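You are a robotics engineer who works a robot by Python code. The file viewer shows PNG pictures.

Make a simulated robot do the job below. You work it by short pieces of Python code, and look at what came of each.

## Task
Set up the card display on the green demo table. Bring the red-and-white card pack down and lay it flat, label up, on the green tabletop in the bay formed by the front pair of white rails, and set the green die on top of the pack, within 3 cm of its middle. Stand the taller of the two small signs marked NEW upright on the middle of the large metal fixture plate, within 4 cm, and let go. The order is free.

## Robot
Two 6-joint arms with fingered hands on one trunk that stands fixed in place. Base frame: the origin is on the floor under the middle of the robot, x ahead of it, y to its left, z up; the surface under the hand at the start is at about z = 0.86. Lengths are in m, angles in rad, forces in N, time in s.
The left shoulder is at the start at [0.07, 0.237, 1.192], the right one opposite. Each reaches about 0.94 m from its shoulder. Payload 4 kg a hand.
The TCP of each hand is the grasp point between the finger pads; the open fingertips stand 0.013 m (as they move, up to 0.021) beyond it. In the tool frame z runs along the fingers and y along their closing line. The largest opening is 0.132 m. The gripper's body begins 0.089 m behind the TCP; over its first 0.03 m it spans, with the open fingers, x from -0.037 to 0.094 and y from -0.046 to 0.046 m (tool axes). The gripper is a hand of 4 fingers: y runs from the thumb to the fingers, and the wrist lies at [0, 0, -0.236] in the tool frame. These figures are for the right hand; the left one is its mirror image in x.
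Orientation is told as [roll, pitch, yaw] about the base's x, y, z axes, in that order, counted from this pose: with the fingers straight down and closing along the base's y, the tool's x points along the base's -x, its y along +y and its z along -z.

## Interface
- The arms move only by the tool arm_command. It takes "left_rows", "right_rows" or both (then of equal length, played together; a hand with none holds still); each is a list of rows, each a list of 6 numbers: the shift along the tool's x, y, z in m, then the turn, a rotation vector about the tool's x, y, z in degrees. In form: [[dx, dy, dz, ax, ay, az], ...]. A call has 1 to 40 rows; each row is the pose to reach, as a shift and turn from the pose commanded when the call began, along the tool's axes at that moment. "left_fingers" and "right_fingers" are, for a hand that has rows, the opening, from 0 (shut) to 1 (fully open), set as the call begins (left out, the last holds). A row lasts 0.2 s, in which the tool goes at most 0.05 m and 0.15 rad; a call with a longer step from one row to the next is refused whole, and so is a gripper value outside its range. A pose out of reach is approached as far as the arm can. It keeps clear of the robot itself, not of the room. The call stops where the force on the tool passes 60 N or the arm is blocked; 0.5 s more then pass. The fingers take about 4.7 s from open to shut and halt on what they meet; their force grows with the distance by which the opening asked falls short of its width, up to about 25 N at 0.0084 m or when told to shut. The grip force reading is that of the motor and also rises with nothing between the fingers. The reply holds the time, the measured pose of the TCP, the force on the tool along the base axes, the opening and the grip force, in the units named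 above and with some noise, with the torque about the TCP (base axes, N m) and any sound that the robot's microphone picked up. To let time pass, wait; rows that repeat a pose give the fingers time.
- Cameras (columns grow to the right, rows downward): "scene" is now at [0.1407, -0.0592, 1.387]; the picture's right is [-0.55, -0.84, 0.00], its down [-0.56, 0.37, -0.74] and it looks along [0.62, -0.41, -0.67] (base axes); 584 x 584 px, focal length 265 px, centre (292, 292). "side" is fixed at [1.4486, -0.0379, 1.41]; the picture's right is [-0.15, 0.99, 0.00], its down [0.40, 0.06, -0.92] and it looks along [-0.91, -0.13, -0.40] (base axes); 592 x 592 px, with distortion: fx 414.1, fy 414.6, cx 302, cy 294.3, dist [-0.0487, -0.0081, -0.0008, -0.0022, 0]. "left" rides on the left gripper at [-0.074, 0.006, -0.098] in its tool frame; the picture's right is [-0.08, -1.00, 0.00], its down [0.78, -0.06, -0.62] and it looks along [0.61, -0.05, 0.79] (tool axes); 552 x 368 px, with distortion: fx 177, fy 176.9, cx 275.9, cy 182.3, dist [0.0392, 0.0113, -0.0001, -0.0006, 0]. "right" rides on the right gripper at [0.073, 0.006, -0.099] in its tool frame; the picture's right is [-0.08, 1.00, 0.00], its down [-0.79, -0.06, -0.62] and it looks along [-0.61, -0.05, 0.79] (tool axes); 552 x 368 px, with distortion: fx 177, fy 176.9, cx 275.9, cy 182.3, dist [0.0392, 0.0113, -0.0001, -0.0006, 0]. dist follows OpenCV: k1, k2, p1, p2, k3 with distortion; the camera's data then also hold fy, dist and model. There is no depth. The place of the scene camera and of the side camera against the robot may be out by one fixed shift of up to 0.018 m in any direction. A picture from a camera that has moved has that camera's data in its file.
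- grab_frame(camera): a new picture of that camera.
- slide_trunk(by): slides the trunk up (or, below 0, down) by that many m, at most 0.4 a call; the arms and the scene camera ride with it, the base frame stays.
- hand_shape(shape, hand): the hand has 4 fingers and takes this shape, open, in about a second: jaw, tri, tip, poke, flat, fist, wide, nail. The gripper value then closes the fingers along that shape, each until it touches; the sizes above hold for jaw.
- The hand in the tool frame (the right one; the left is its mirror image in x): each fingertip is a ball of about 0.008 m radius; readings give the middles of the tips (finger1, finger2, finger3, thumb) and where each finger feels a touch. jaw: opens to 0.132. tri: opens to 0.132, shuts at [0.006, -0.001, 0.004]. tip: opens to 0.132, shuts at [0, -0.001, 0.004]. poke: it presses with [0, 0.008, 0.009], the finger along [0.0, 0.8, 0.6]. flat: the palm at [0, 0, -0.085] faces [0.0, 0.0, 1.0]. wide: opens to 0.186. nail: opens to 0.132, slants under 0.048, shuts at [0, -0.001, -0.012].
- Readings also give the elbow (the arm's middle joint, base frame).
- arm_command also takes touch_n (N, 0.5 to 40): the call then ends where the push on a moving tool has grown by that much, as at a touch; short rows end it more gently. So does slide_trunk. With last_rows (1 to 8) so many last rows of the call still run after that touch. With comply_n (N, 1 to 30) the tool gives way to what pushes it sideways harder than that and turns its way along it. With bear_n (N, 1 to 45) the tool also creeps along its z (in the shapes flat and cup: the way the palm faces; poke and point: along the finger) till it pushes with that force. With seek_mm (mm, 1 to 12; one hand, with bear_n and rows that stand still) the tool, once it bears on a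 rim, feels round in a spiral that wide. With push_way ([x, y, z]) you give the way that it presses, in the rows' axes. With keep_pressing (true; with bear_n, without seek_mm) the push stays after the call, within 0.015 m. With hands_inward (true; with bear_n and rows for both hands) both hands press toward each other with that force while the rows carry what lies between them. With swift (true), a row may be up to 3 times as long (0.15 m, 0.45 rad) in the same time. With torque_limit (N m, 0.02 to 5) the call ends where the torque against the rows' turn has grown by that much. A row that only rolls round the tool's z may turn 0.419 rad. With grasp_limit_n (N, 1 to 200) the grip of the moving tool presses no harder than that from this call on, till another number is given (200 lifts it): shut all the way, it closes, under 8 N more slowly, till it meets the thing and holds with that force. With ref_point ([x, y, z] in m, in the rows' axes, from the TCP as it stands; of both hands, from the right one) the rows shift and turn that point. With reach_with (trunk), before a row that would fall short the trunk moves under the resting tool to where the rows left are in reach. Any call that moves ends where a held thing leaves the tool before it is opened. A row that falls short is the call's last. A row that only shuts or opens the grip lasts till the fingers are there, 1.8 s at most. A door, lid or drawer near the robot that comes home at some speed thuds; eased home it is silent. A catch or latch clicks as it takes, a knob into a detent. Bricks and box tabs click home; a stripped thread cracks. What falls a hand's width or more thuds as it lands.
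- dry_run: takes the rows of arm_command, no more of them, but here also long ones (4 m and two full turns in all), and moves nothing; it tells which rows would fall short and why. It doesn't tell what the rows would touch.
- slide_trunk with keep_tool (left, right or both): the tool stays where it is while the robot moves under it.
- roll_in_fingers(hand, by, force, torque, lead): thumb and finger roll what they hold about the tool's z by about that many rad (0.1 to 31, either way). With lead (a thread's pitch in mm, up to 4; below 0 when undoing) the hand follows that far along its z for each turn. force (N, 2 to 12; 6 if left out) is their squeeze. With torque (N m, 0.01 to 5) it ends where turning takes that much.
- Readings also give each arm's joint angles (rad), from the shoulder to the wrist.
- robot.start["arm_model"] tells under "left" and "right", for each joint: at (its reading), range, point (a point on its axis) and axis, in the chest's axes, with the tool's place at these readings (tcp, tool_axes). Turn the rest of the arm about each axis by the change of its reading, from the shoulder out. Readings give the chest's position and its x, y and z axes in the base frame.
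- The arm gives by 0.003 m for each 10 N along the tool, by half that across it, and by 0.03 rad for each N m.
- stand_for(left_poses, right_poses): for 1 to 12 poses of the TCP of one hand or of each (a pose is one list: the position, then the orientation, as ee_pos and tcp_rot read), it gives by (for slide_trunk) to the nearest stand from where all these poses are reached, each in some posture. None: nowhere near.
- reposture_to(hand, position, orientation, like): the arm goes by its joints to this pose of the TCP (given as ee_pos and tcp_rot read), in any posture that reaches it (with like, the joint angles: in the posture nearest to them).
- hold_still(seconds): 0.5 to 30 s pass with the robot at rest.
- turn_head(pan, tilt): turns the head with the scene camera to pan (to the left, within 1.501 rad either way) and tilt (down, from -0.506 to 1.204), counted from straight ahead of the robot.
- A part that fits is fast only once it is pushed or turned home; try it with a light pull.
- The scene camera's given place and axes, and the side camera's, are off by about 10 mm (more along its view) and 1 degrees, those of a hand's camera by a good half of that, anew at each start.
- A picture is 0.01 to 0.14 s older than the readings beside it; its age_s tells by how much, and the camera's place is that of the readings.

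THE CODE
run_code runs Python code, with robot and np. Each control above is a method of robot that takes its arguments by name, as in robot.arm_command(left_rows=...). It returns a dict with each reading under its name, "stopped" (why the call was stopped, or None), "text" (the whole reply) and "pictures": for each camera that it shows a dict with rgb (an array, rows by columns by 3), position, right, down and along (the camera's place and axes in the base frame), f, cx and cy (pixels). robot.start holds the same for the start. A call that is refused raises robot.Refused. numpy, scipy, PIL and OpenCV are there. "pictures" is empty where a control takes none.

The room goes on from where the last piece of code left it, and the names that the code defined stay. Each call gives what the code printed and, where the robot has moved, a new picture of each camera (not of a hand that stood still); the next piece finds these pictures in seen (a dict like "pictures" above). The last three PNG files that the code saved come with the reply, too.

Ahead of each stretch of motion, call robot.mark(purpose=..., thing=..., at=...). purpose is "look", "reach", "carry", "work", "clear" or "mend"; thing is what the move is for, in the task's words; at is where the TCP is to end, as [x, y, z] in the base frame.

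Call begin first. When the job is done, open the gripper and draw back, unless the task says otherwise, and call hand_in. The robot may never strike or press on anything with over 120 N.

Request:
begin()

```text
The code runs in /workdir/runs/start0.
clock: 0.0
left_ee_pos: [0.4354, 0.3716, 1.1448]
left_tcp_rot: [-0.002, -0.001, -0.001]
left_contact_force: [0.7, 0.0, 0.1]
left_wrist_torque: [-0.02, 0.04, 0.01]
left_gripper_width: 0.1316
left_grasp_force: 0.0
left_shape: jaw
left_fingertips: [[-0.0233, 0.0744, 0.0049], [0.0002, 0.0747, 0.0052], [0.023, 0.0738, 0.0058], [-0.0002, -0.0757, 0.0036]]
left_joint angles: [-0.042, 2.56, 0.0, 1.997, 2.508, -1.175, 1.817]
left_elbow: [0.1126, 0.4357, 1.4882]
right_ee_pos: [0.3956, -0.5279, 1.2204]
right_tcp_rot: [-0.001, -0.001, 0.0]
right_contact_force: [-0.1, 0.8, -0.3]
right_wrist_torque: [-0.01, 0.02, -0.04]
right_gripper_width: 0.1319
right_grasp_force: 0.0
right_shape: jaw
right_fingertips: [[0.0233, 0.0742, 0.0055], [0.0009, 0.0741, 0.0046], [-0.0229, 0.0734, 0.0048], [0.0001, -0.0758, 0.004]]
right_joint angles: [0.215, 2.15, 0.0, 1.691, -0.974, 1.719, 1.672]
right_elbow: [0.0586, -0.5366, 1.3912]
trunk travel left (down, up): [-0.674, 0.266]
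chest position: [0.0008, -0.0002, 1.1913]
chest axes: [[1.0, 0.0, -0.0002], [0.0, 1.0, 0.0], [0.0002, 0.0, 1.0]]
head pan, tilt: [-0.581, 0.737]
at 0 s; pictures: scene, right, left, side
```

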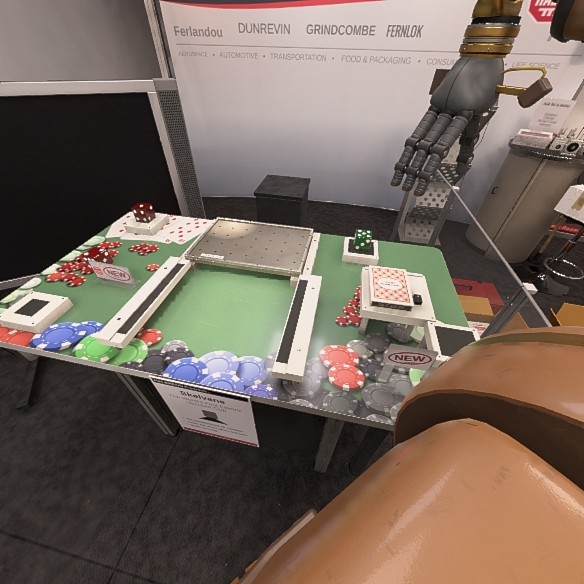

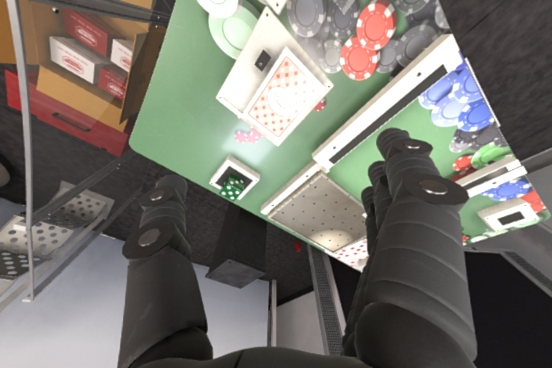

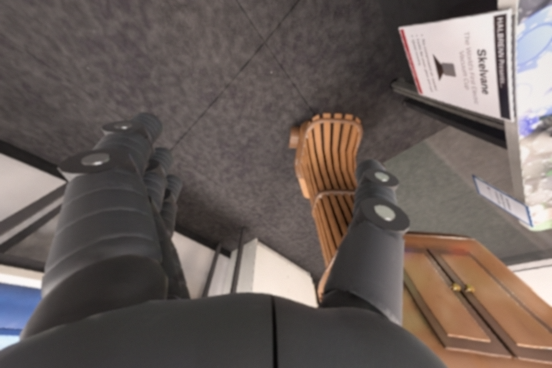

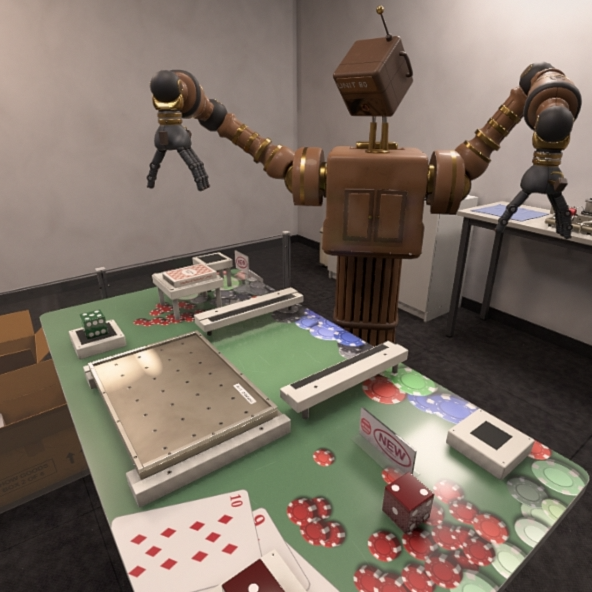

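```python
import numpy as np, cv2
from PIL import Image
S=robot.start
print(S.keys())
for k,p in S['pictures'].items():
    print(k,{a:(b if a!='rgb' else b.shape) for a,b in p.items()})
print(S['arm_model'])
def crop(p,box,scale,name):
    im=Image.fromarray(p['rgb']).crop(box)
    im=im.resize((int(im.width*scale),int(im.height*scale)),Image.BICUBIC); im.save(name)
P0=S['pictures']
crop(P0['scene'],(0,160,500,460),3,'a.png')
crop(P0['side'],(0,220,592,592),2.5,'b.png')
crop(P0['right'],(100,0,552,300),3,'c.png')
```

```text
dict_keys(['stopped', 'text', 'clock', 'left_ee_pos', 'left_tcp_rot', 'left_contact_force', 'left_wrist_torque', 'left_gripper_width', 'left_grasp_force', 'left_shape', 'left_fingertips', 'left_joint angles', 'left_elbow', 'right_ee_pos', 'right_tcp_rot', 'right_contact_force', 'right_wrist_torque', 'right_gripper_width', 'right_grasp_force', 'right_shape', 'right_fingertips', 'right_joint angles', 'right_elbow', 'trunk travel left (down, up)', 'chest position', 'chest axes', 'head pan, tilt', 'pictures', 'arm_model'])
scene {'position': array([ 0.1407, -0.0592,  1.387 ]), 'right': array([-5.492e-01, -8.357e-01,  1.000e-04]), 'down': array([-0.5618,  0.3691, -0.7404]), 'along': array([ 0.6187, -0.4067, -0.6722]), 'f': 265.1, 'cx': 292.0, 'cy': 292.0, 'age_s': 0.027, 'rgb': (584, 584, 3)}
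right {'position': array([ 0.322 , -0.5236,  1.3199]), 'right': array([7.70e-02, 9.97e-01, 3.00e-04]), 'down': array([ 0.7855, -0.0608,  0.616 ]), 'along': array([ 0.6142, -0.0472, -0.7878]), 'f': 177.0, 'cx': 275.9, 'cy': 182.3, 'fy': 176.9, 'dist': array([ 0.0392,  0.0113, -0.0001, -0.0006,  0.    ]), 'model': 'radial', 'age_s': 0.049, 'rgb': (368, 552, 3)}
left {'position': array([0.5068, 0.3792, 1.2434]), 'right': array([ 0.0763, -0.9971,  0.0031]), 'down': array([-0.7859, -0.0582,  0.6156]), 'along': array([-0.6136, -0.0493, -0.7881]), 'f': 177.0, 'cx': 275.9, 'cy': 182.3, 'fy': 176.9, 'dist': array([ 0.0392,  0.0113, -0.0001, -0.0006,  0.    ]), 'model': 'radial', 'age_s': 0.047, 'rgb': (368, 552, 3)}
side {'position': array([ 1.4486, -0.0379,  1.41  ]), 'right': array([-0.1462,  0.9893,  0.    ]), 'down': array([ 0.3961,  0.0585, -0.9164]), 'along': array([-0.9065, -0.1339, -0.4004]), 'f': 414.1, 'cx': 302.0, 'cy': 294.3, 'fy': 414.6, 'dist': array([-0.0487, -0.0081, -0.0008, -0.0022,  0.    ]), 'model': 'radial', 'age_s': 0.028, 'rgb': (592, 592, 3)}
{'left': {'at': [-0.04171, 2.56005, 0.0, 1.99683, 2.50839, -1.17496, 1.81654], 'range': [[-1.15192, 2.96706], [-0.40143, 2.56563], [0.0, 0.0], [0.03491, 2.51327], [-2.86234, 2.86234], [-2.00713, 2.00713], [-3.00197, 3.00197]], 'point': [[0.0697, 0.1638, 0.0003], [0.0697, 0.2367, 0.0003], [0.0734, 0.2958, 0.09], [0.1134, 0.4336, 0.2982], [0.2252, 0.4245, 0.2796], [0.4332, 0.3717, 0.1907], [0.4333, 0.3716, 0.1357]], 'axis': [[0.0, -1.0, 0.0], [0.9991, 0.0, -0.0415], [0.0, 0.0, 0.0], [-0.0228, 0.8356, -0.5489], [-0.8955, 0.227, 0.3827], [-0.2446, -0.9696, 0.0028], [-0.0024, 0.0035, 1.0]], 'slides': [False, False, False, False, False, False, False], 'tcp': [0.4337, 0.3709, -0.0457], 'tool_axes': [[-1.0, 0.0013, -0.0024],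 [0.0013, 1.0, -0.0035], [0.0024, -0.0035, -1.0]]}, 'right': {'at': [0.2145, 2.15007, 0.0, 1.6907, -0.9732, 1.71845, 1.67203], 'range': [[-1.15192, 2.96706], [-0.40143, 2.56563], [0.0, 0.0], [0.03491, 2.51327], [-2.86234, 2.86234], [-2.00713, 2.00713], [-3.00197, 3.00197]], 'point': [[0.0697, -0.1637, 0.0003], [0.0697, -0.2367, 0.0003], [0.0572, -0.3267, 0.0578], [0.0585, -0.5366, 0.1986], [0.1661, -0.5516, 0.2322], [0.3946, -0.5284, 0.2664], [0.3946, -0.5284, 0.2114]], 'axis': [[0.0, -1.0, 0.0], [-0.977, 0.0, -0.213], [0.0, 0.0, 0.0], [-0.1783, 0.5475, 0.8176], [0.984, 0.1001, 0.1475], [-0.1012, 0.9949, 0.0], [0.0004, 0.0, -1.0]], 'slides': [False, False, False, False, False, False, False], 'tcp': [0.3947, -0.5284, 0.0301], 'tool_axes': [[-1.0, -0.0002, -0.0004], [-0.0002, 1.0, 0.0], [0.0004, 0.0, -1.0]]}}
at 0 s; pictures: a.png, b.png, c.png
```

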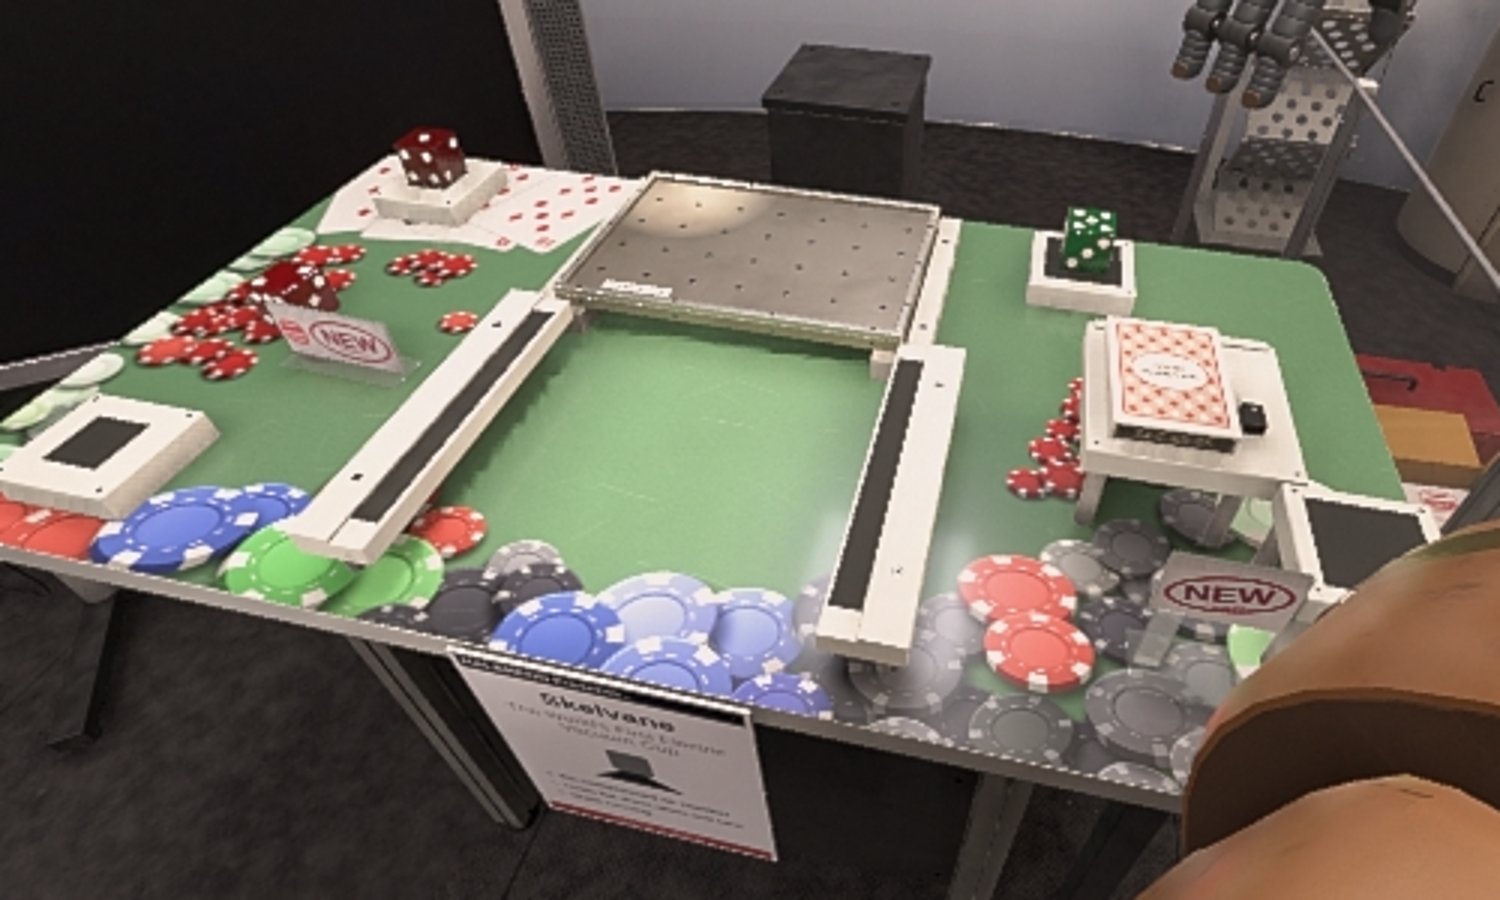

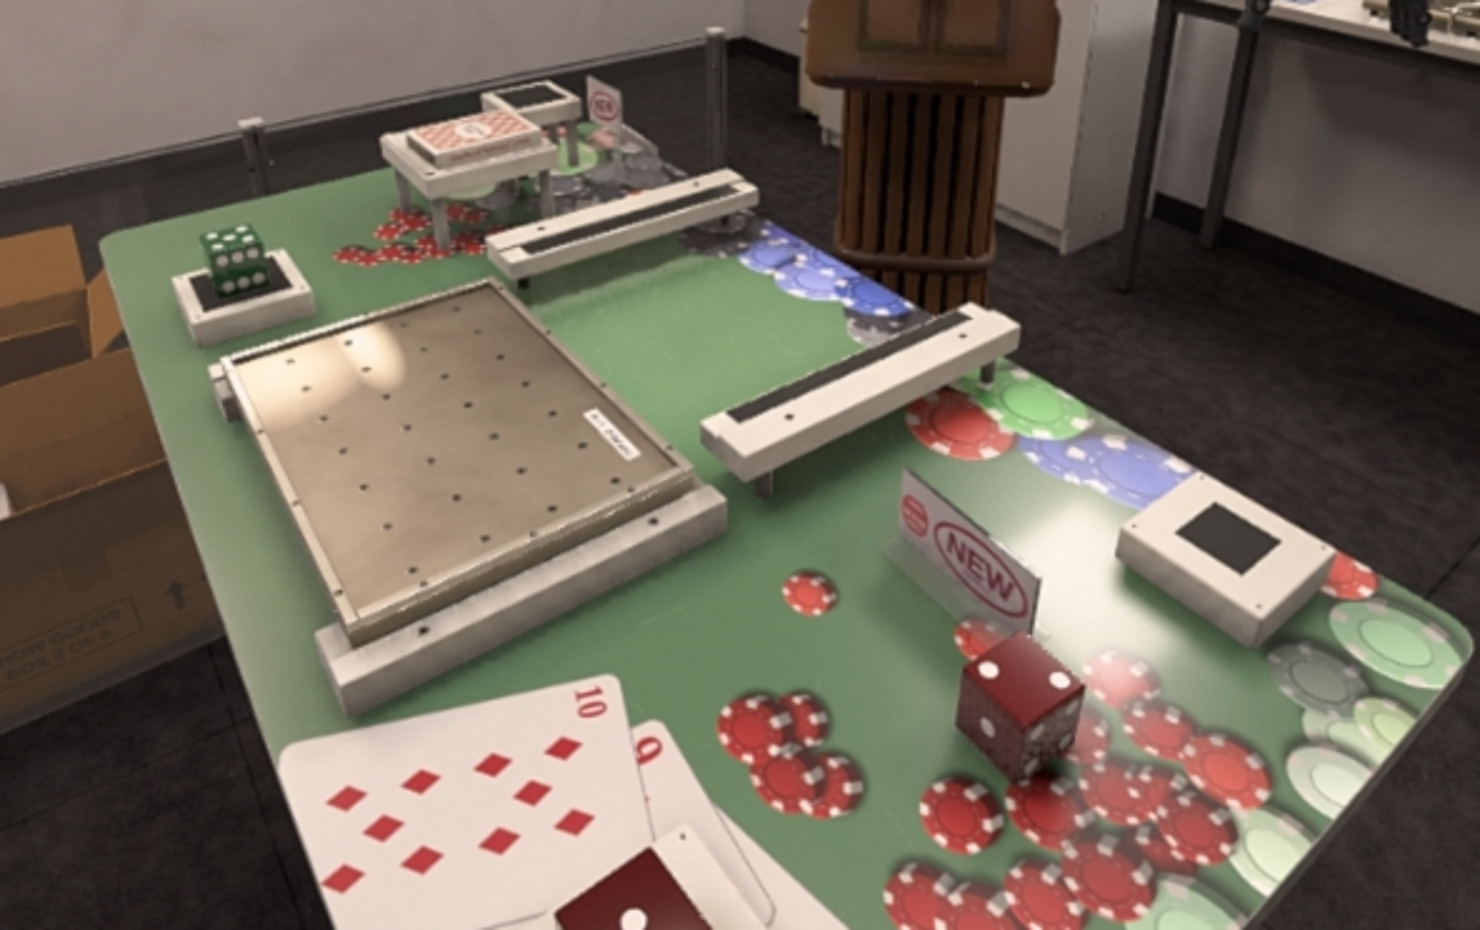

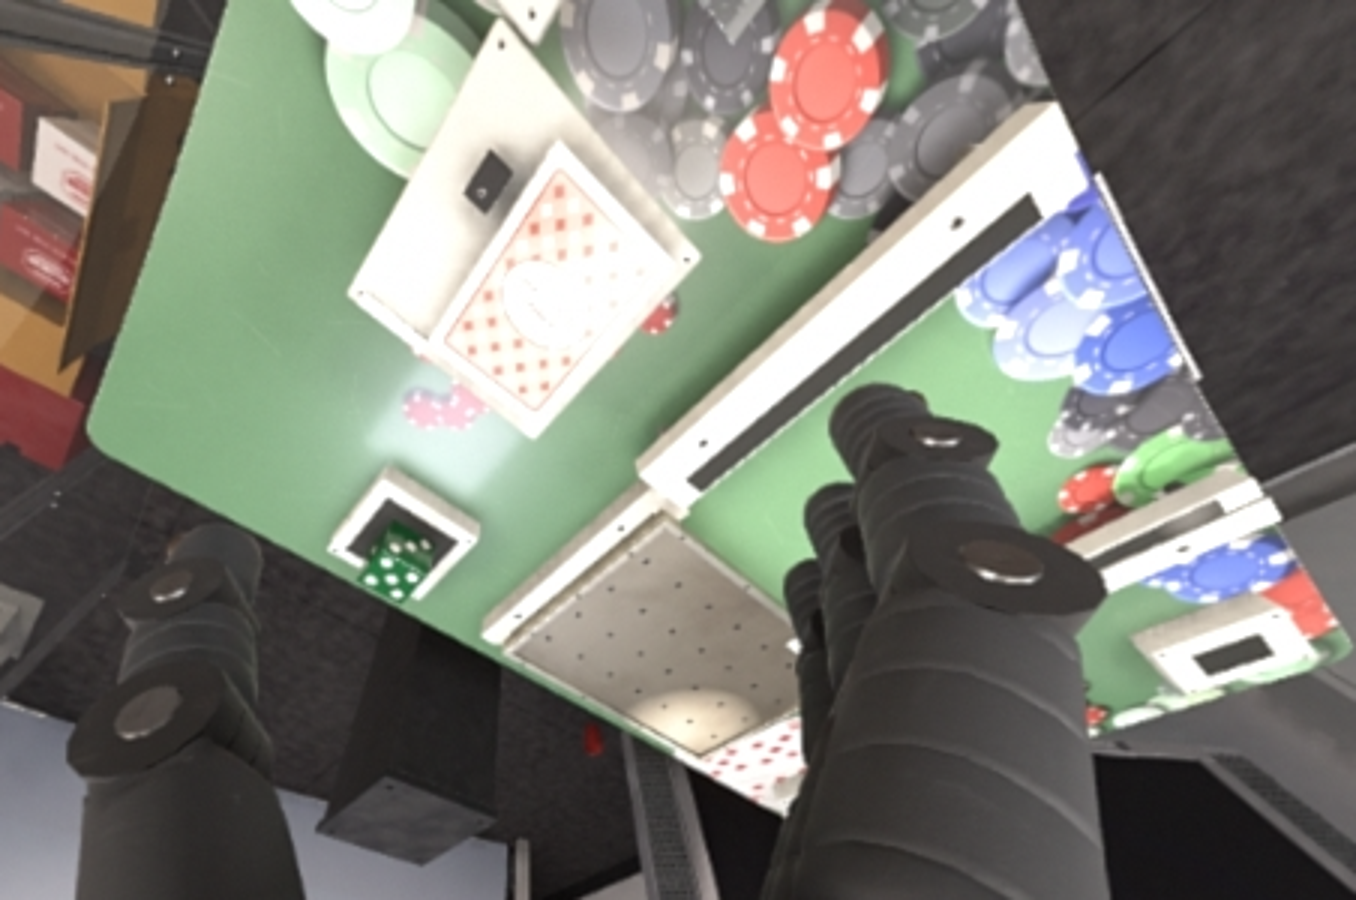

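```python
from PIL import ImageDraw
def avg(cam,n=6):
    ps=[robot.grab_frame(camera=cam) for _ in range(n)]
    ps=[(p['pictures'][cam] if 'pictures' in p else p) for p in ps]
    q=dict(ps[-1]); q['rgb']=np.clip(np.mean([p['rgb'].astype(float) for p in ps],0)+.5,0,255).astype(np.uint8)
    for k in ['position','right','down','along']:
        q[k]=np.mean([p[k] for p in ps],0)
    return q
def zoom(p,box,scale,name=None,step=10,pts=None,gamma=1.0):
    a=p['rgb'] if isinstance(p,dict) else p
    if gamma!=1: a=(255*(a/255.)**gamma).astype(np.uint8)
    im=Image.fromarray(a).crop(box)
    im=im.resize((int(im.width*scale),int(im.height*scale)),Image.BICUBIC)
    d=ImageDraw.Draw(im)
    for x in range((box[0]//step+1)*step,box[2],step):
        X=(x-box[0])*scale; d.line([(X,0),(X,8)],fill=(255,255,0)); d.text((X+2,8),str(x),fill=(255,255,0))
    for y in range((box[1]//step+1)*step,box[3],step):
        Y=(y-box[1])*scale; d.line([(0,Y),(8,Y)],fill=(255,255,0)); d.text((10,Y-4),str(y),fill=(255,255,0))
    if pts is not None:
        for u,v in pts:
            X=(u-box[0])*scale;Y=(v-box[1])*scale
            d.line([(X-5,Y),(X+5,Y)],fill=(0,255,255));d.line([(X,Y-5),(X,Y+5)],fill=(0,255,255))
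    if name: im.save(name)
    return im
A={c:avg(c) for c in ['scene','side','right']}
zoom(A['scene'],(340,220,490,400),7,'a.png')
zoom(A['side'],(140,235,280,335),10,'b.png')
zoom(A['side'],(345,395,445,495),10,'c.png')
```

```text
at 0 s; pictures: a.png, b.png, c.png
```

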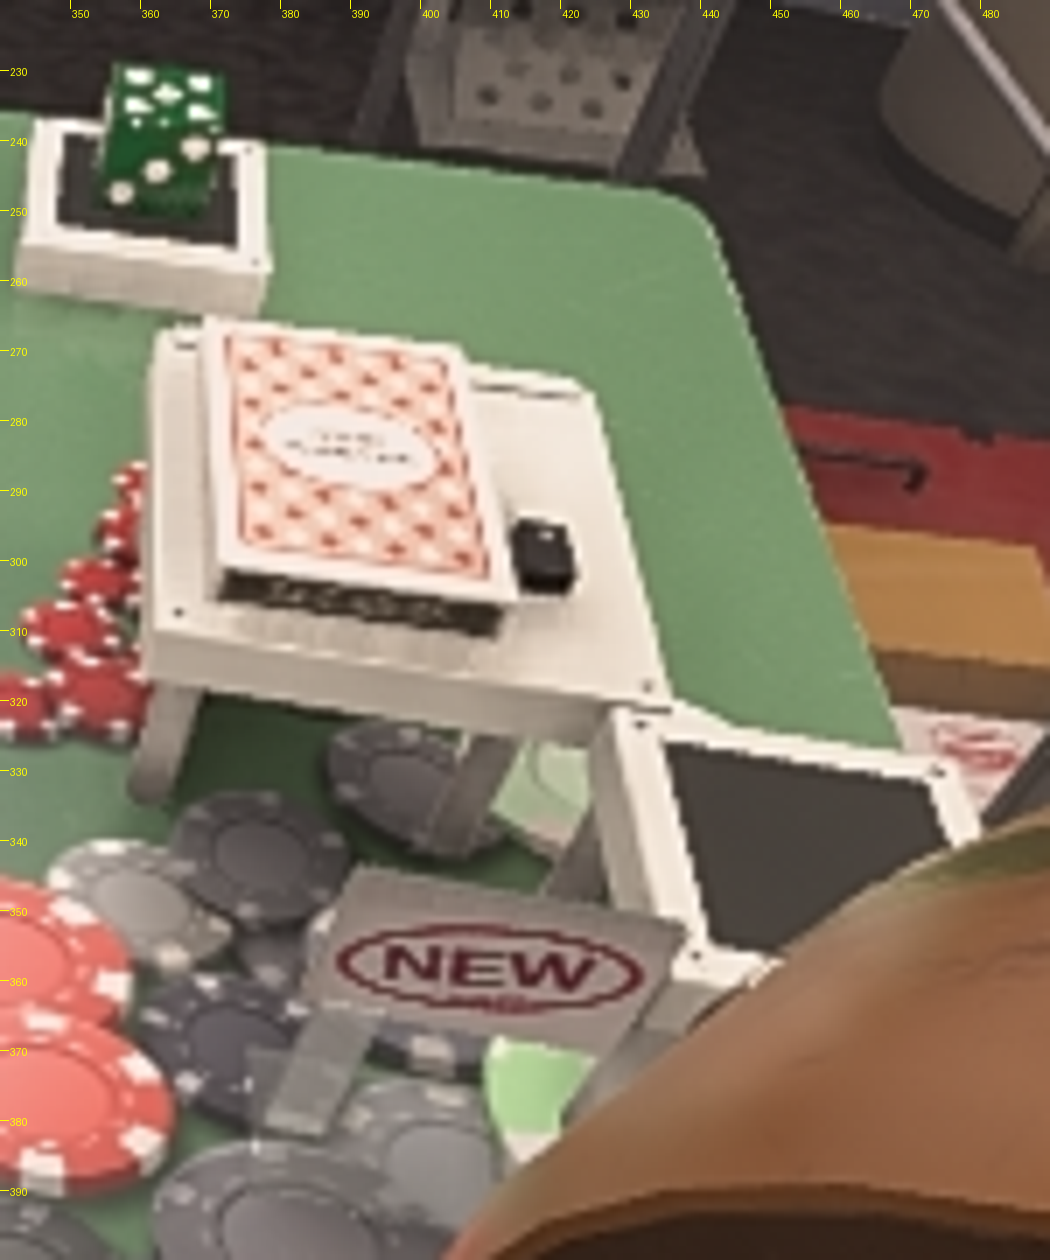

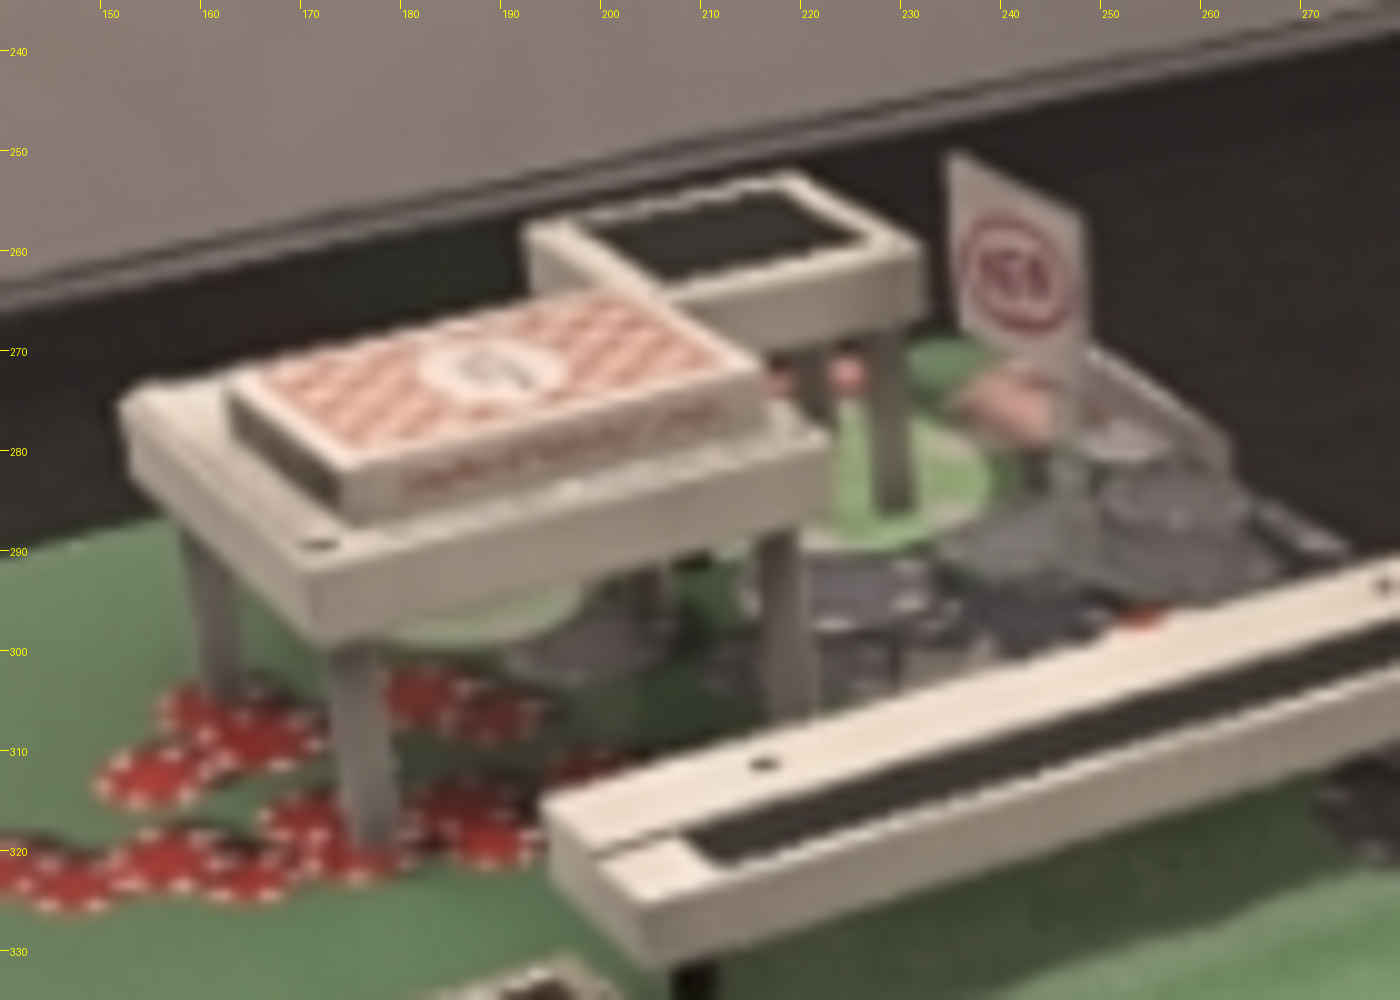

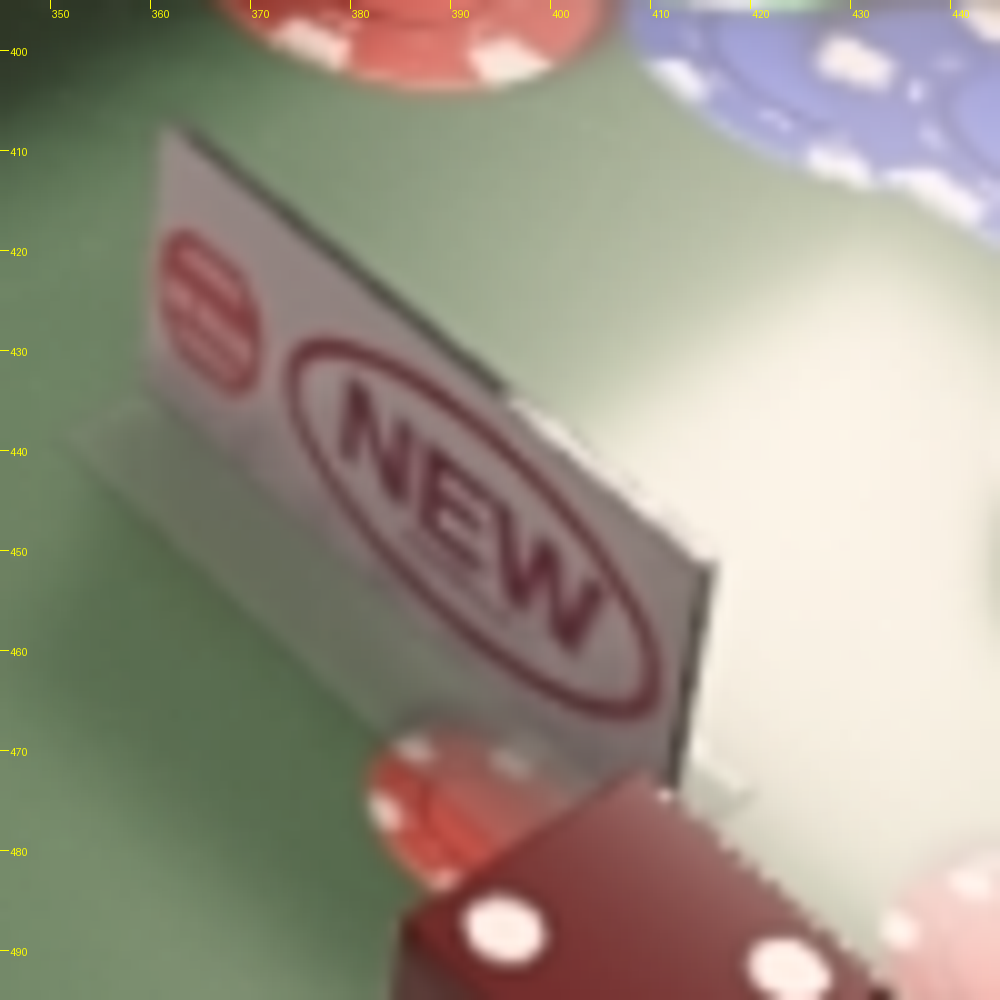

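```python
zoom(A['scene'],(160,205,340,305),8,'a.png')
zoom(A['side'],(60,300,310,520),6,'b.png')
zoom(A['right'],(200,0,380,260),6,'c.png',gamma=1.8)
```

```text
at 0 s; pictures: a.png, b.png, c.png
```

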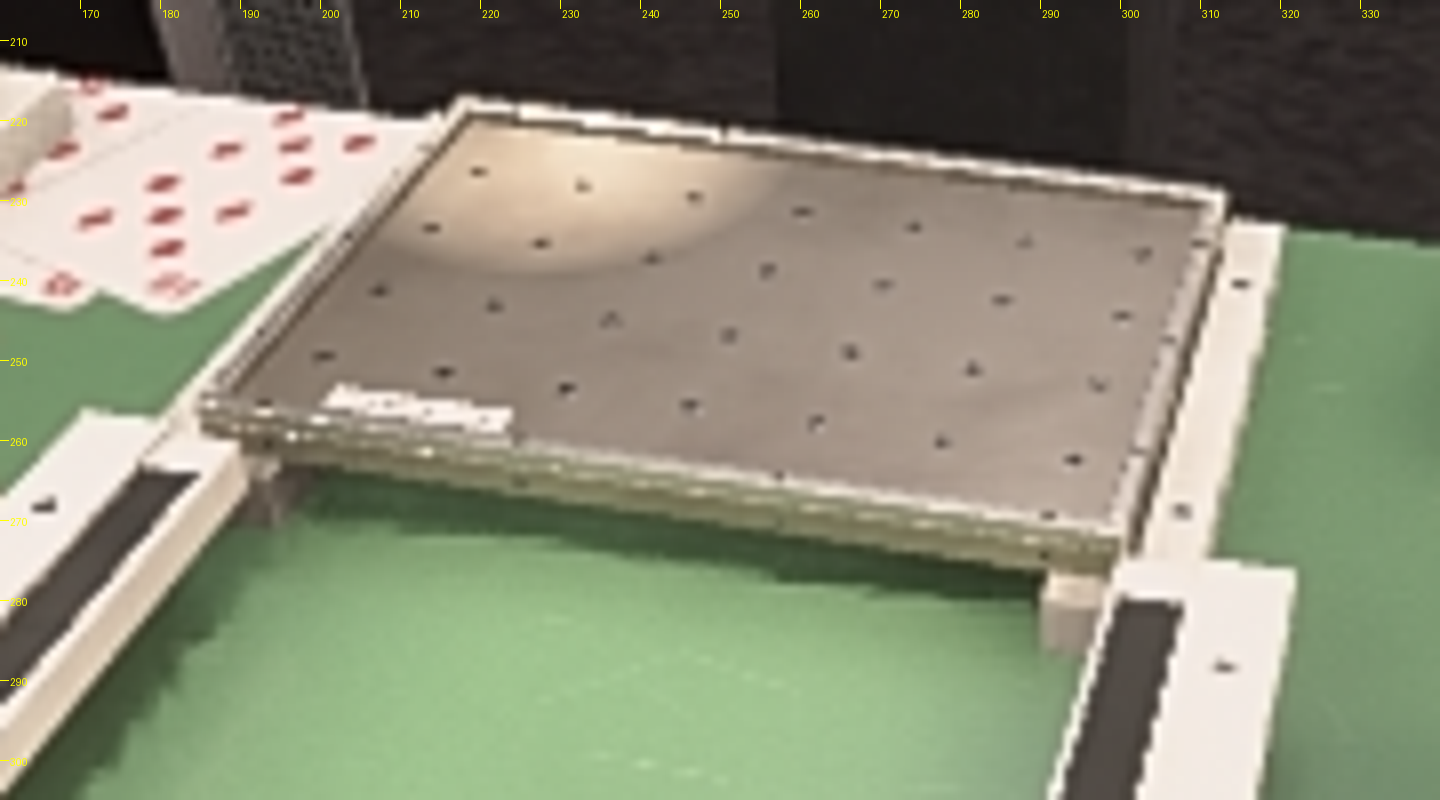

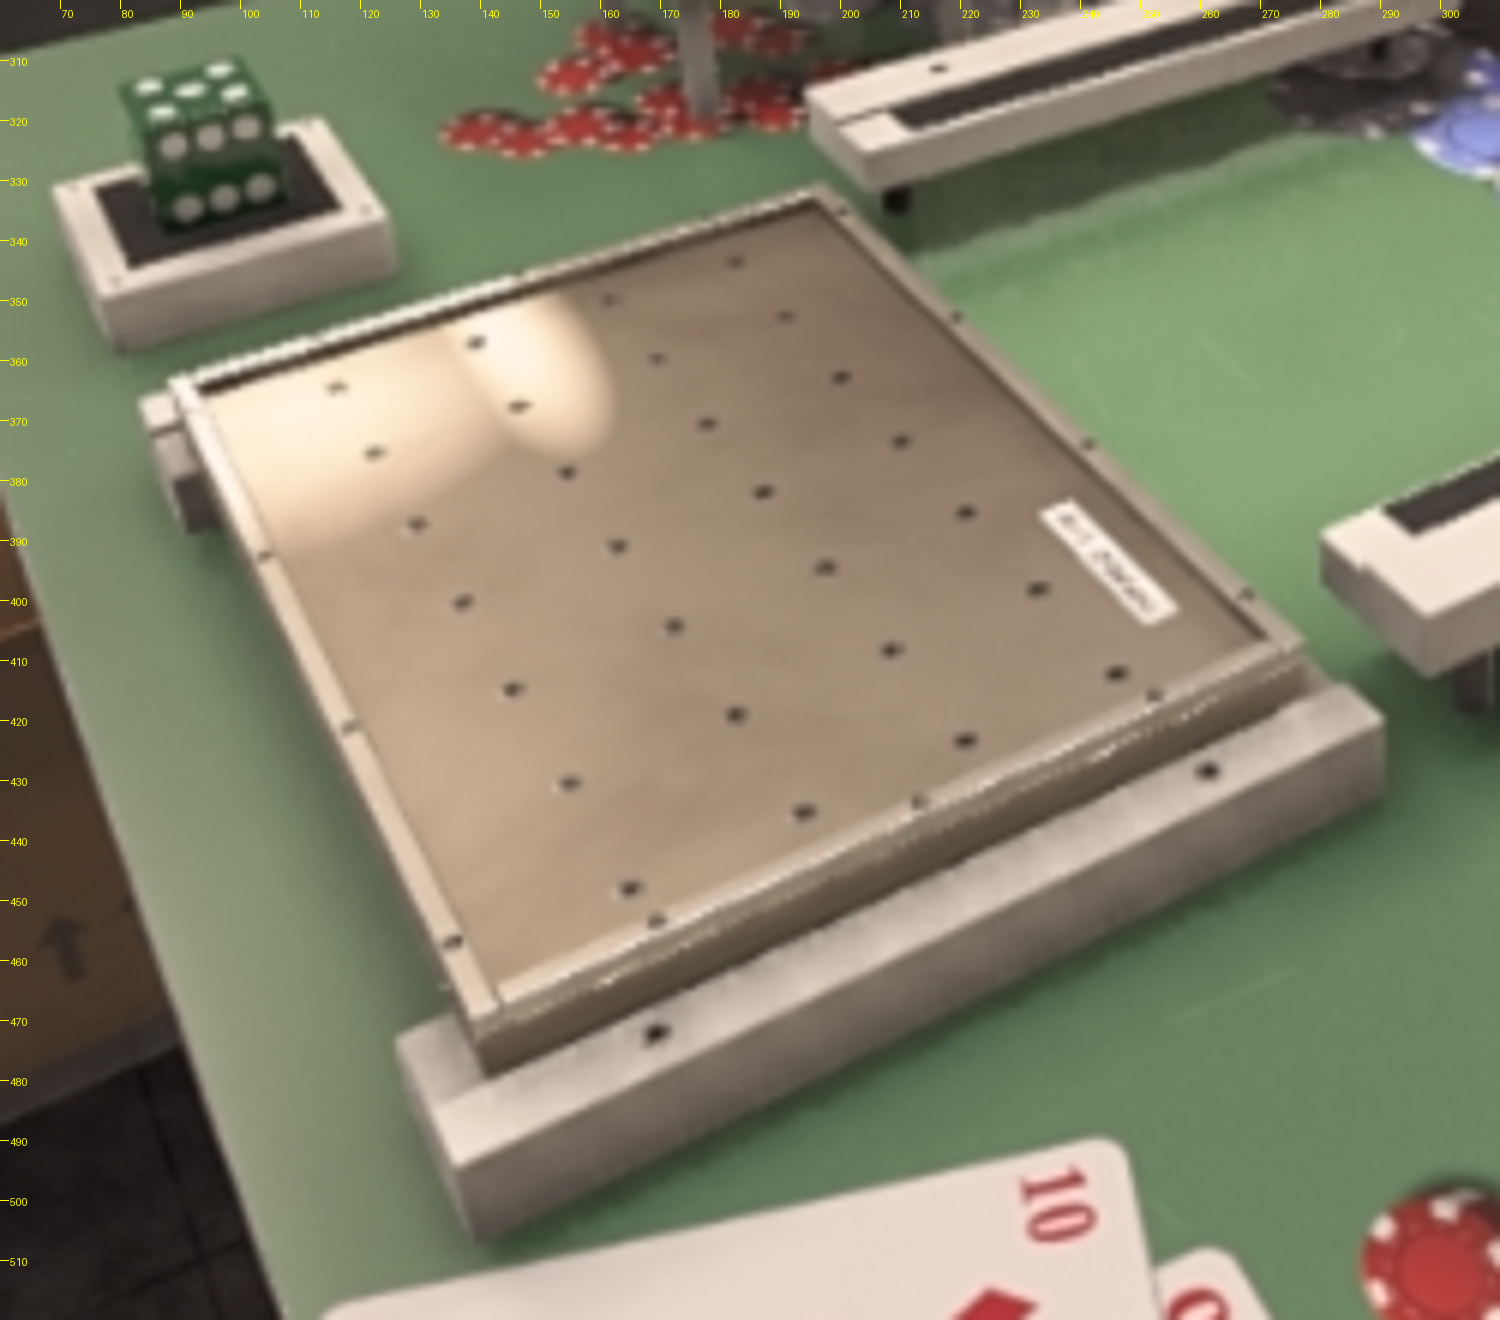

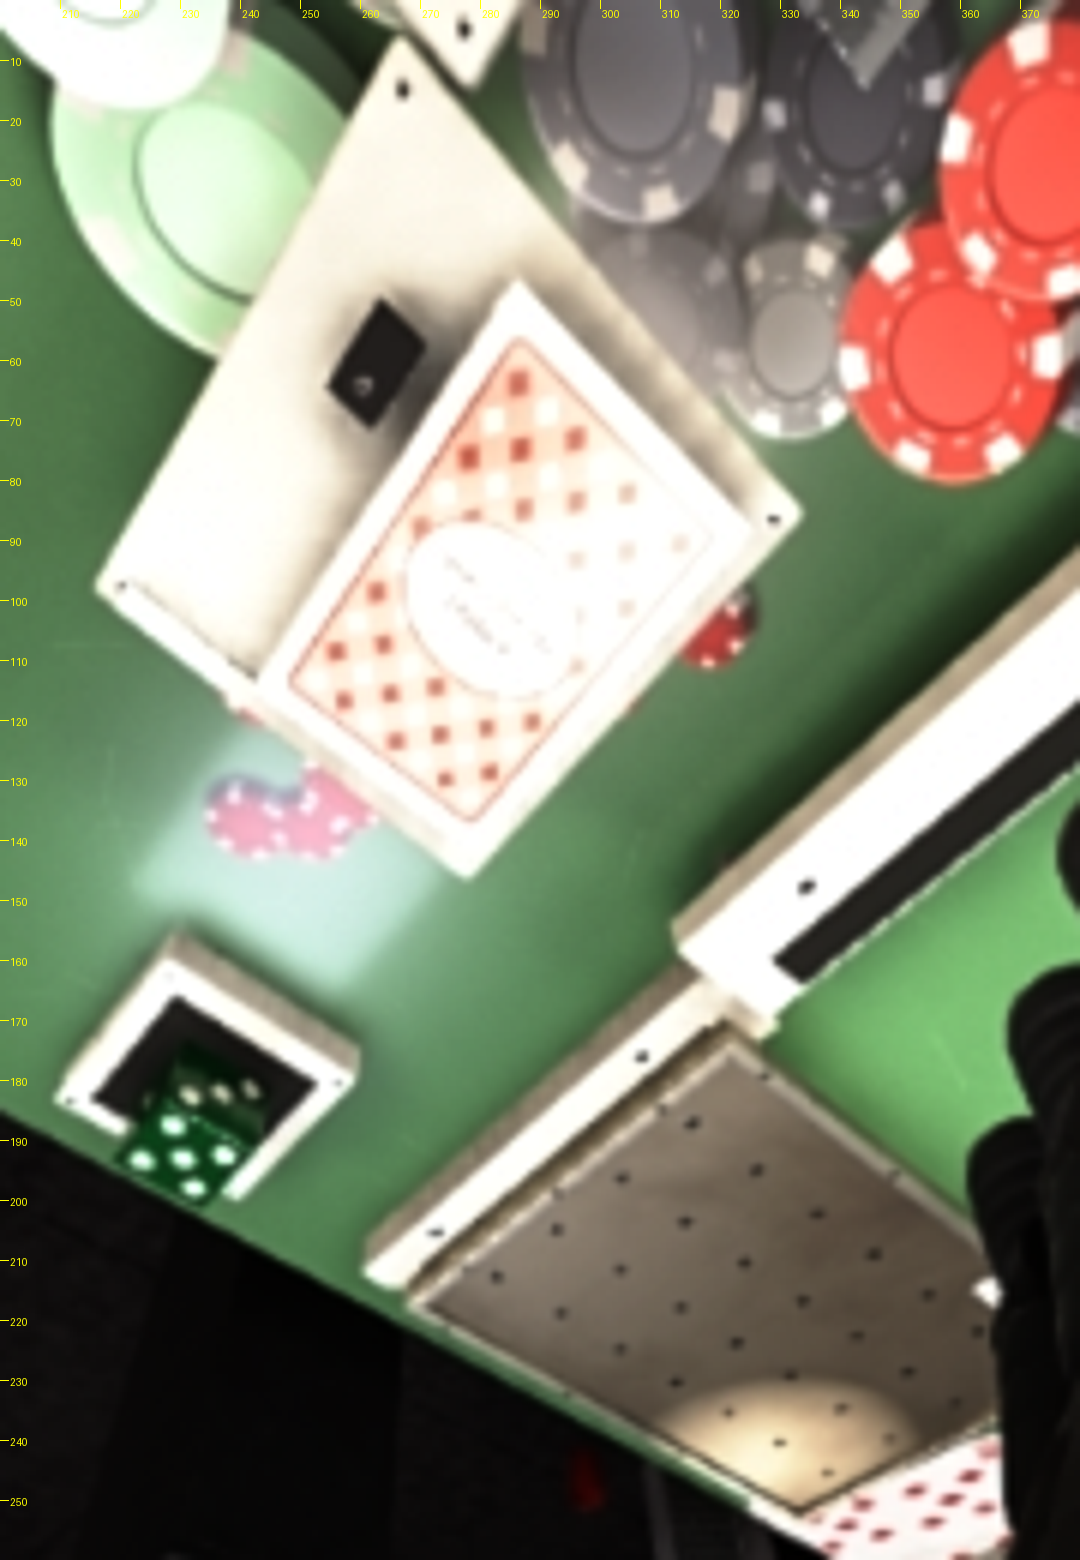

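```python
zoom(A['scene'],(0,235,330,400),5,'a.png')
zoom(A['side'],(260,275,550,490),5,'b.png')
zoom(A['right'],(340,0,552,250),6,'c.png',gamma=1.8)
```

```text
at 0 s; pictures: a.png, b.png, c.png
```

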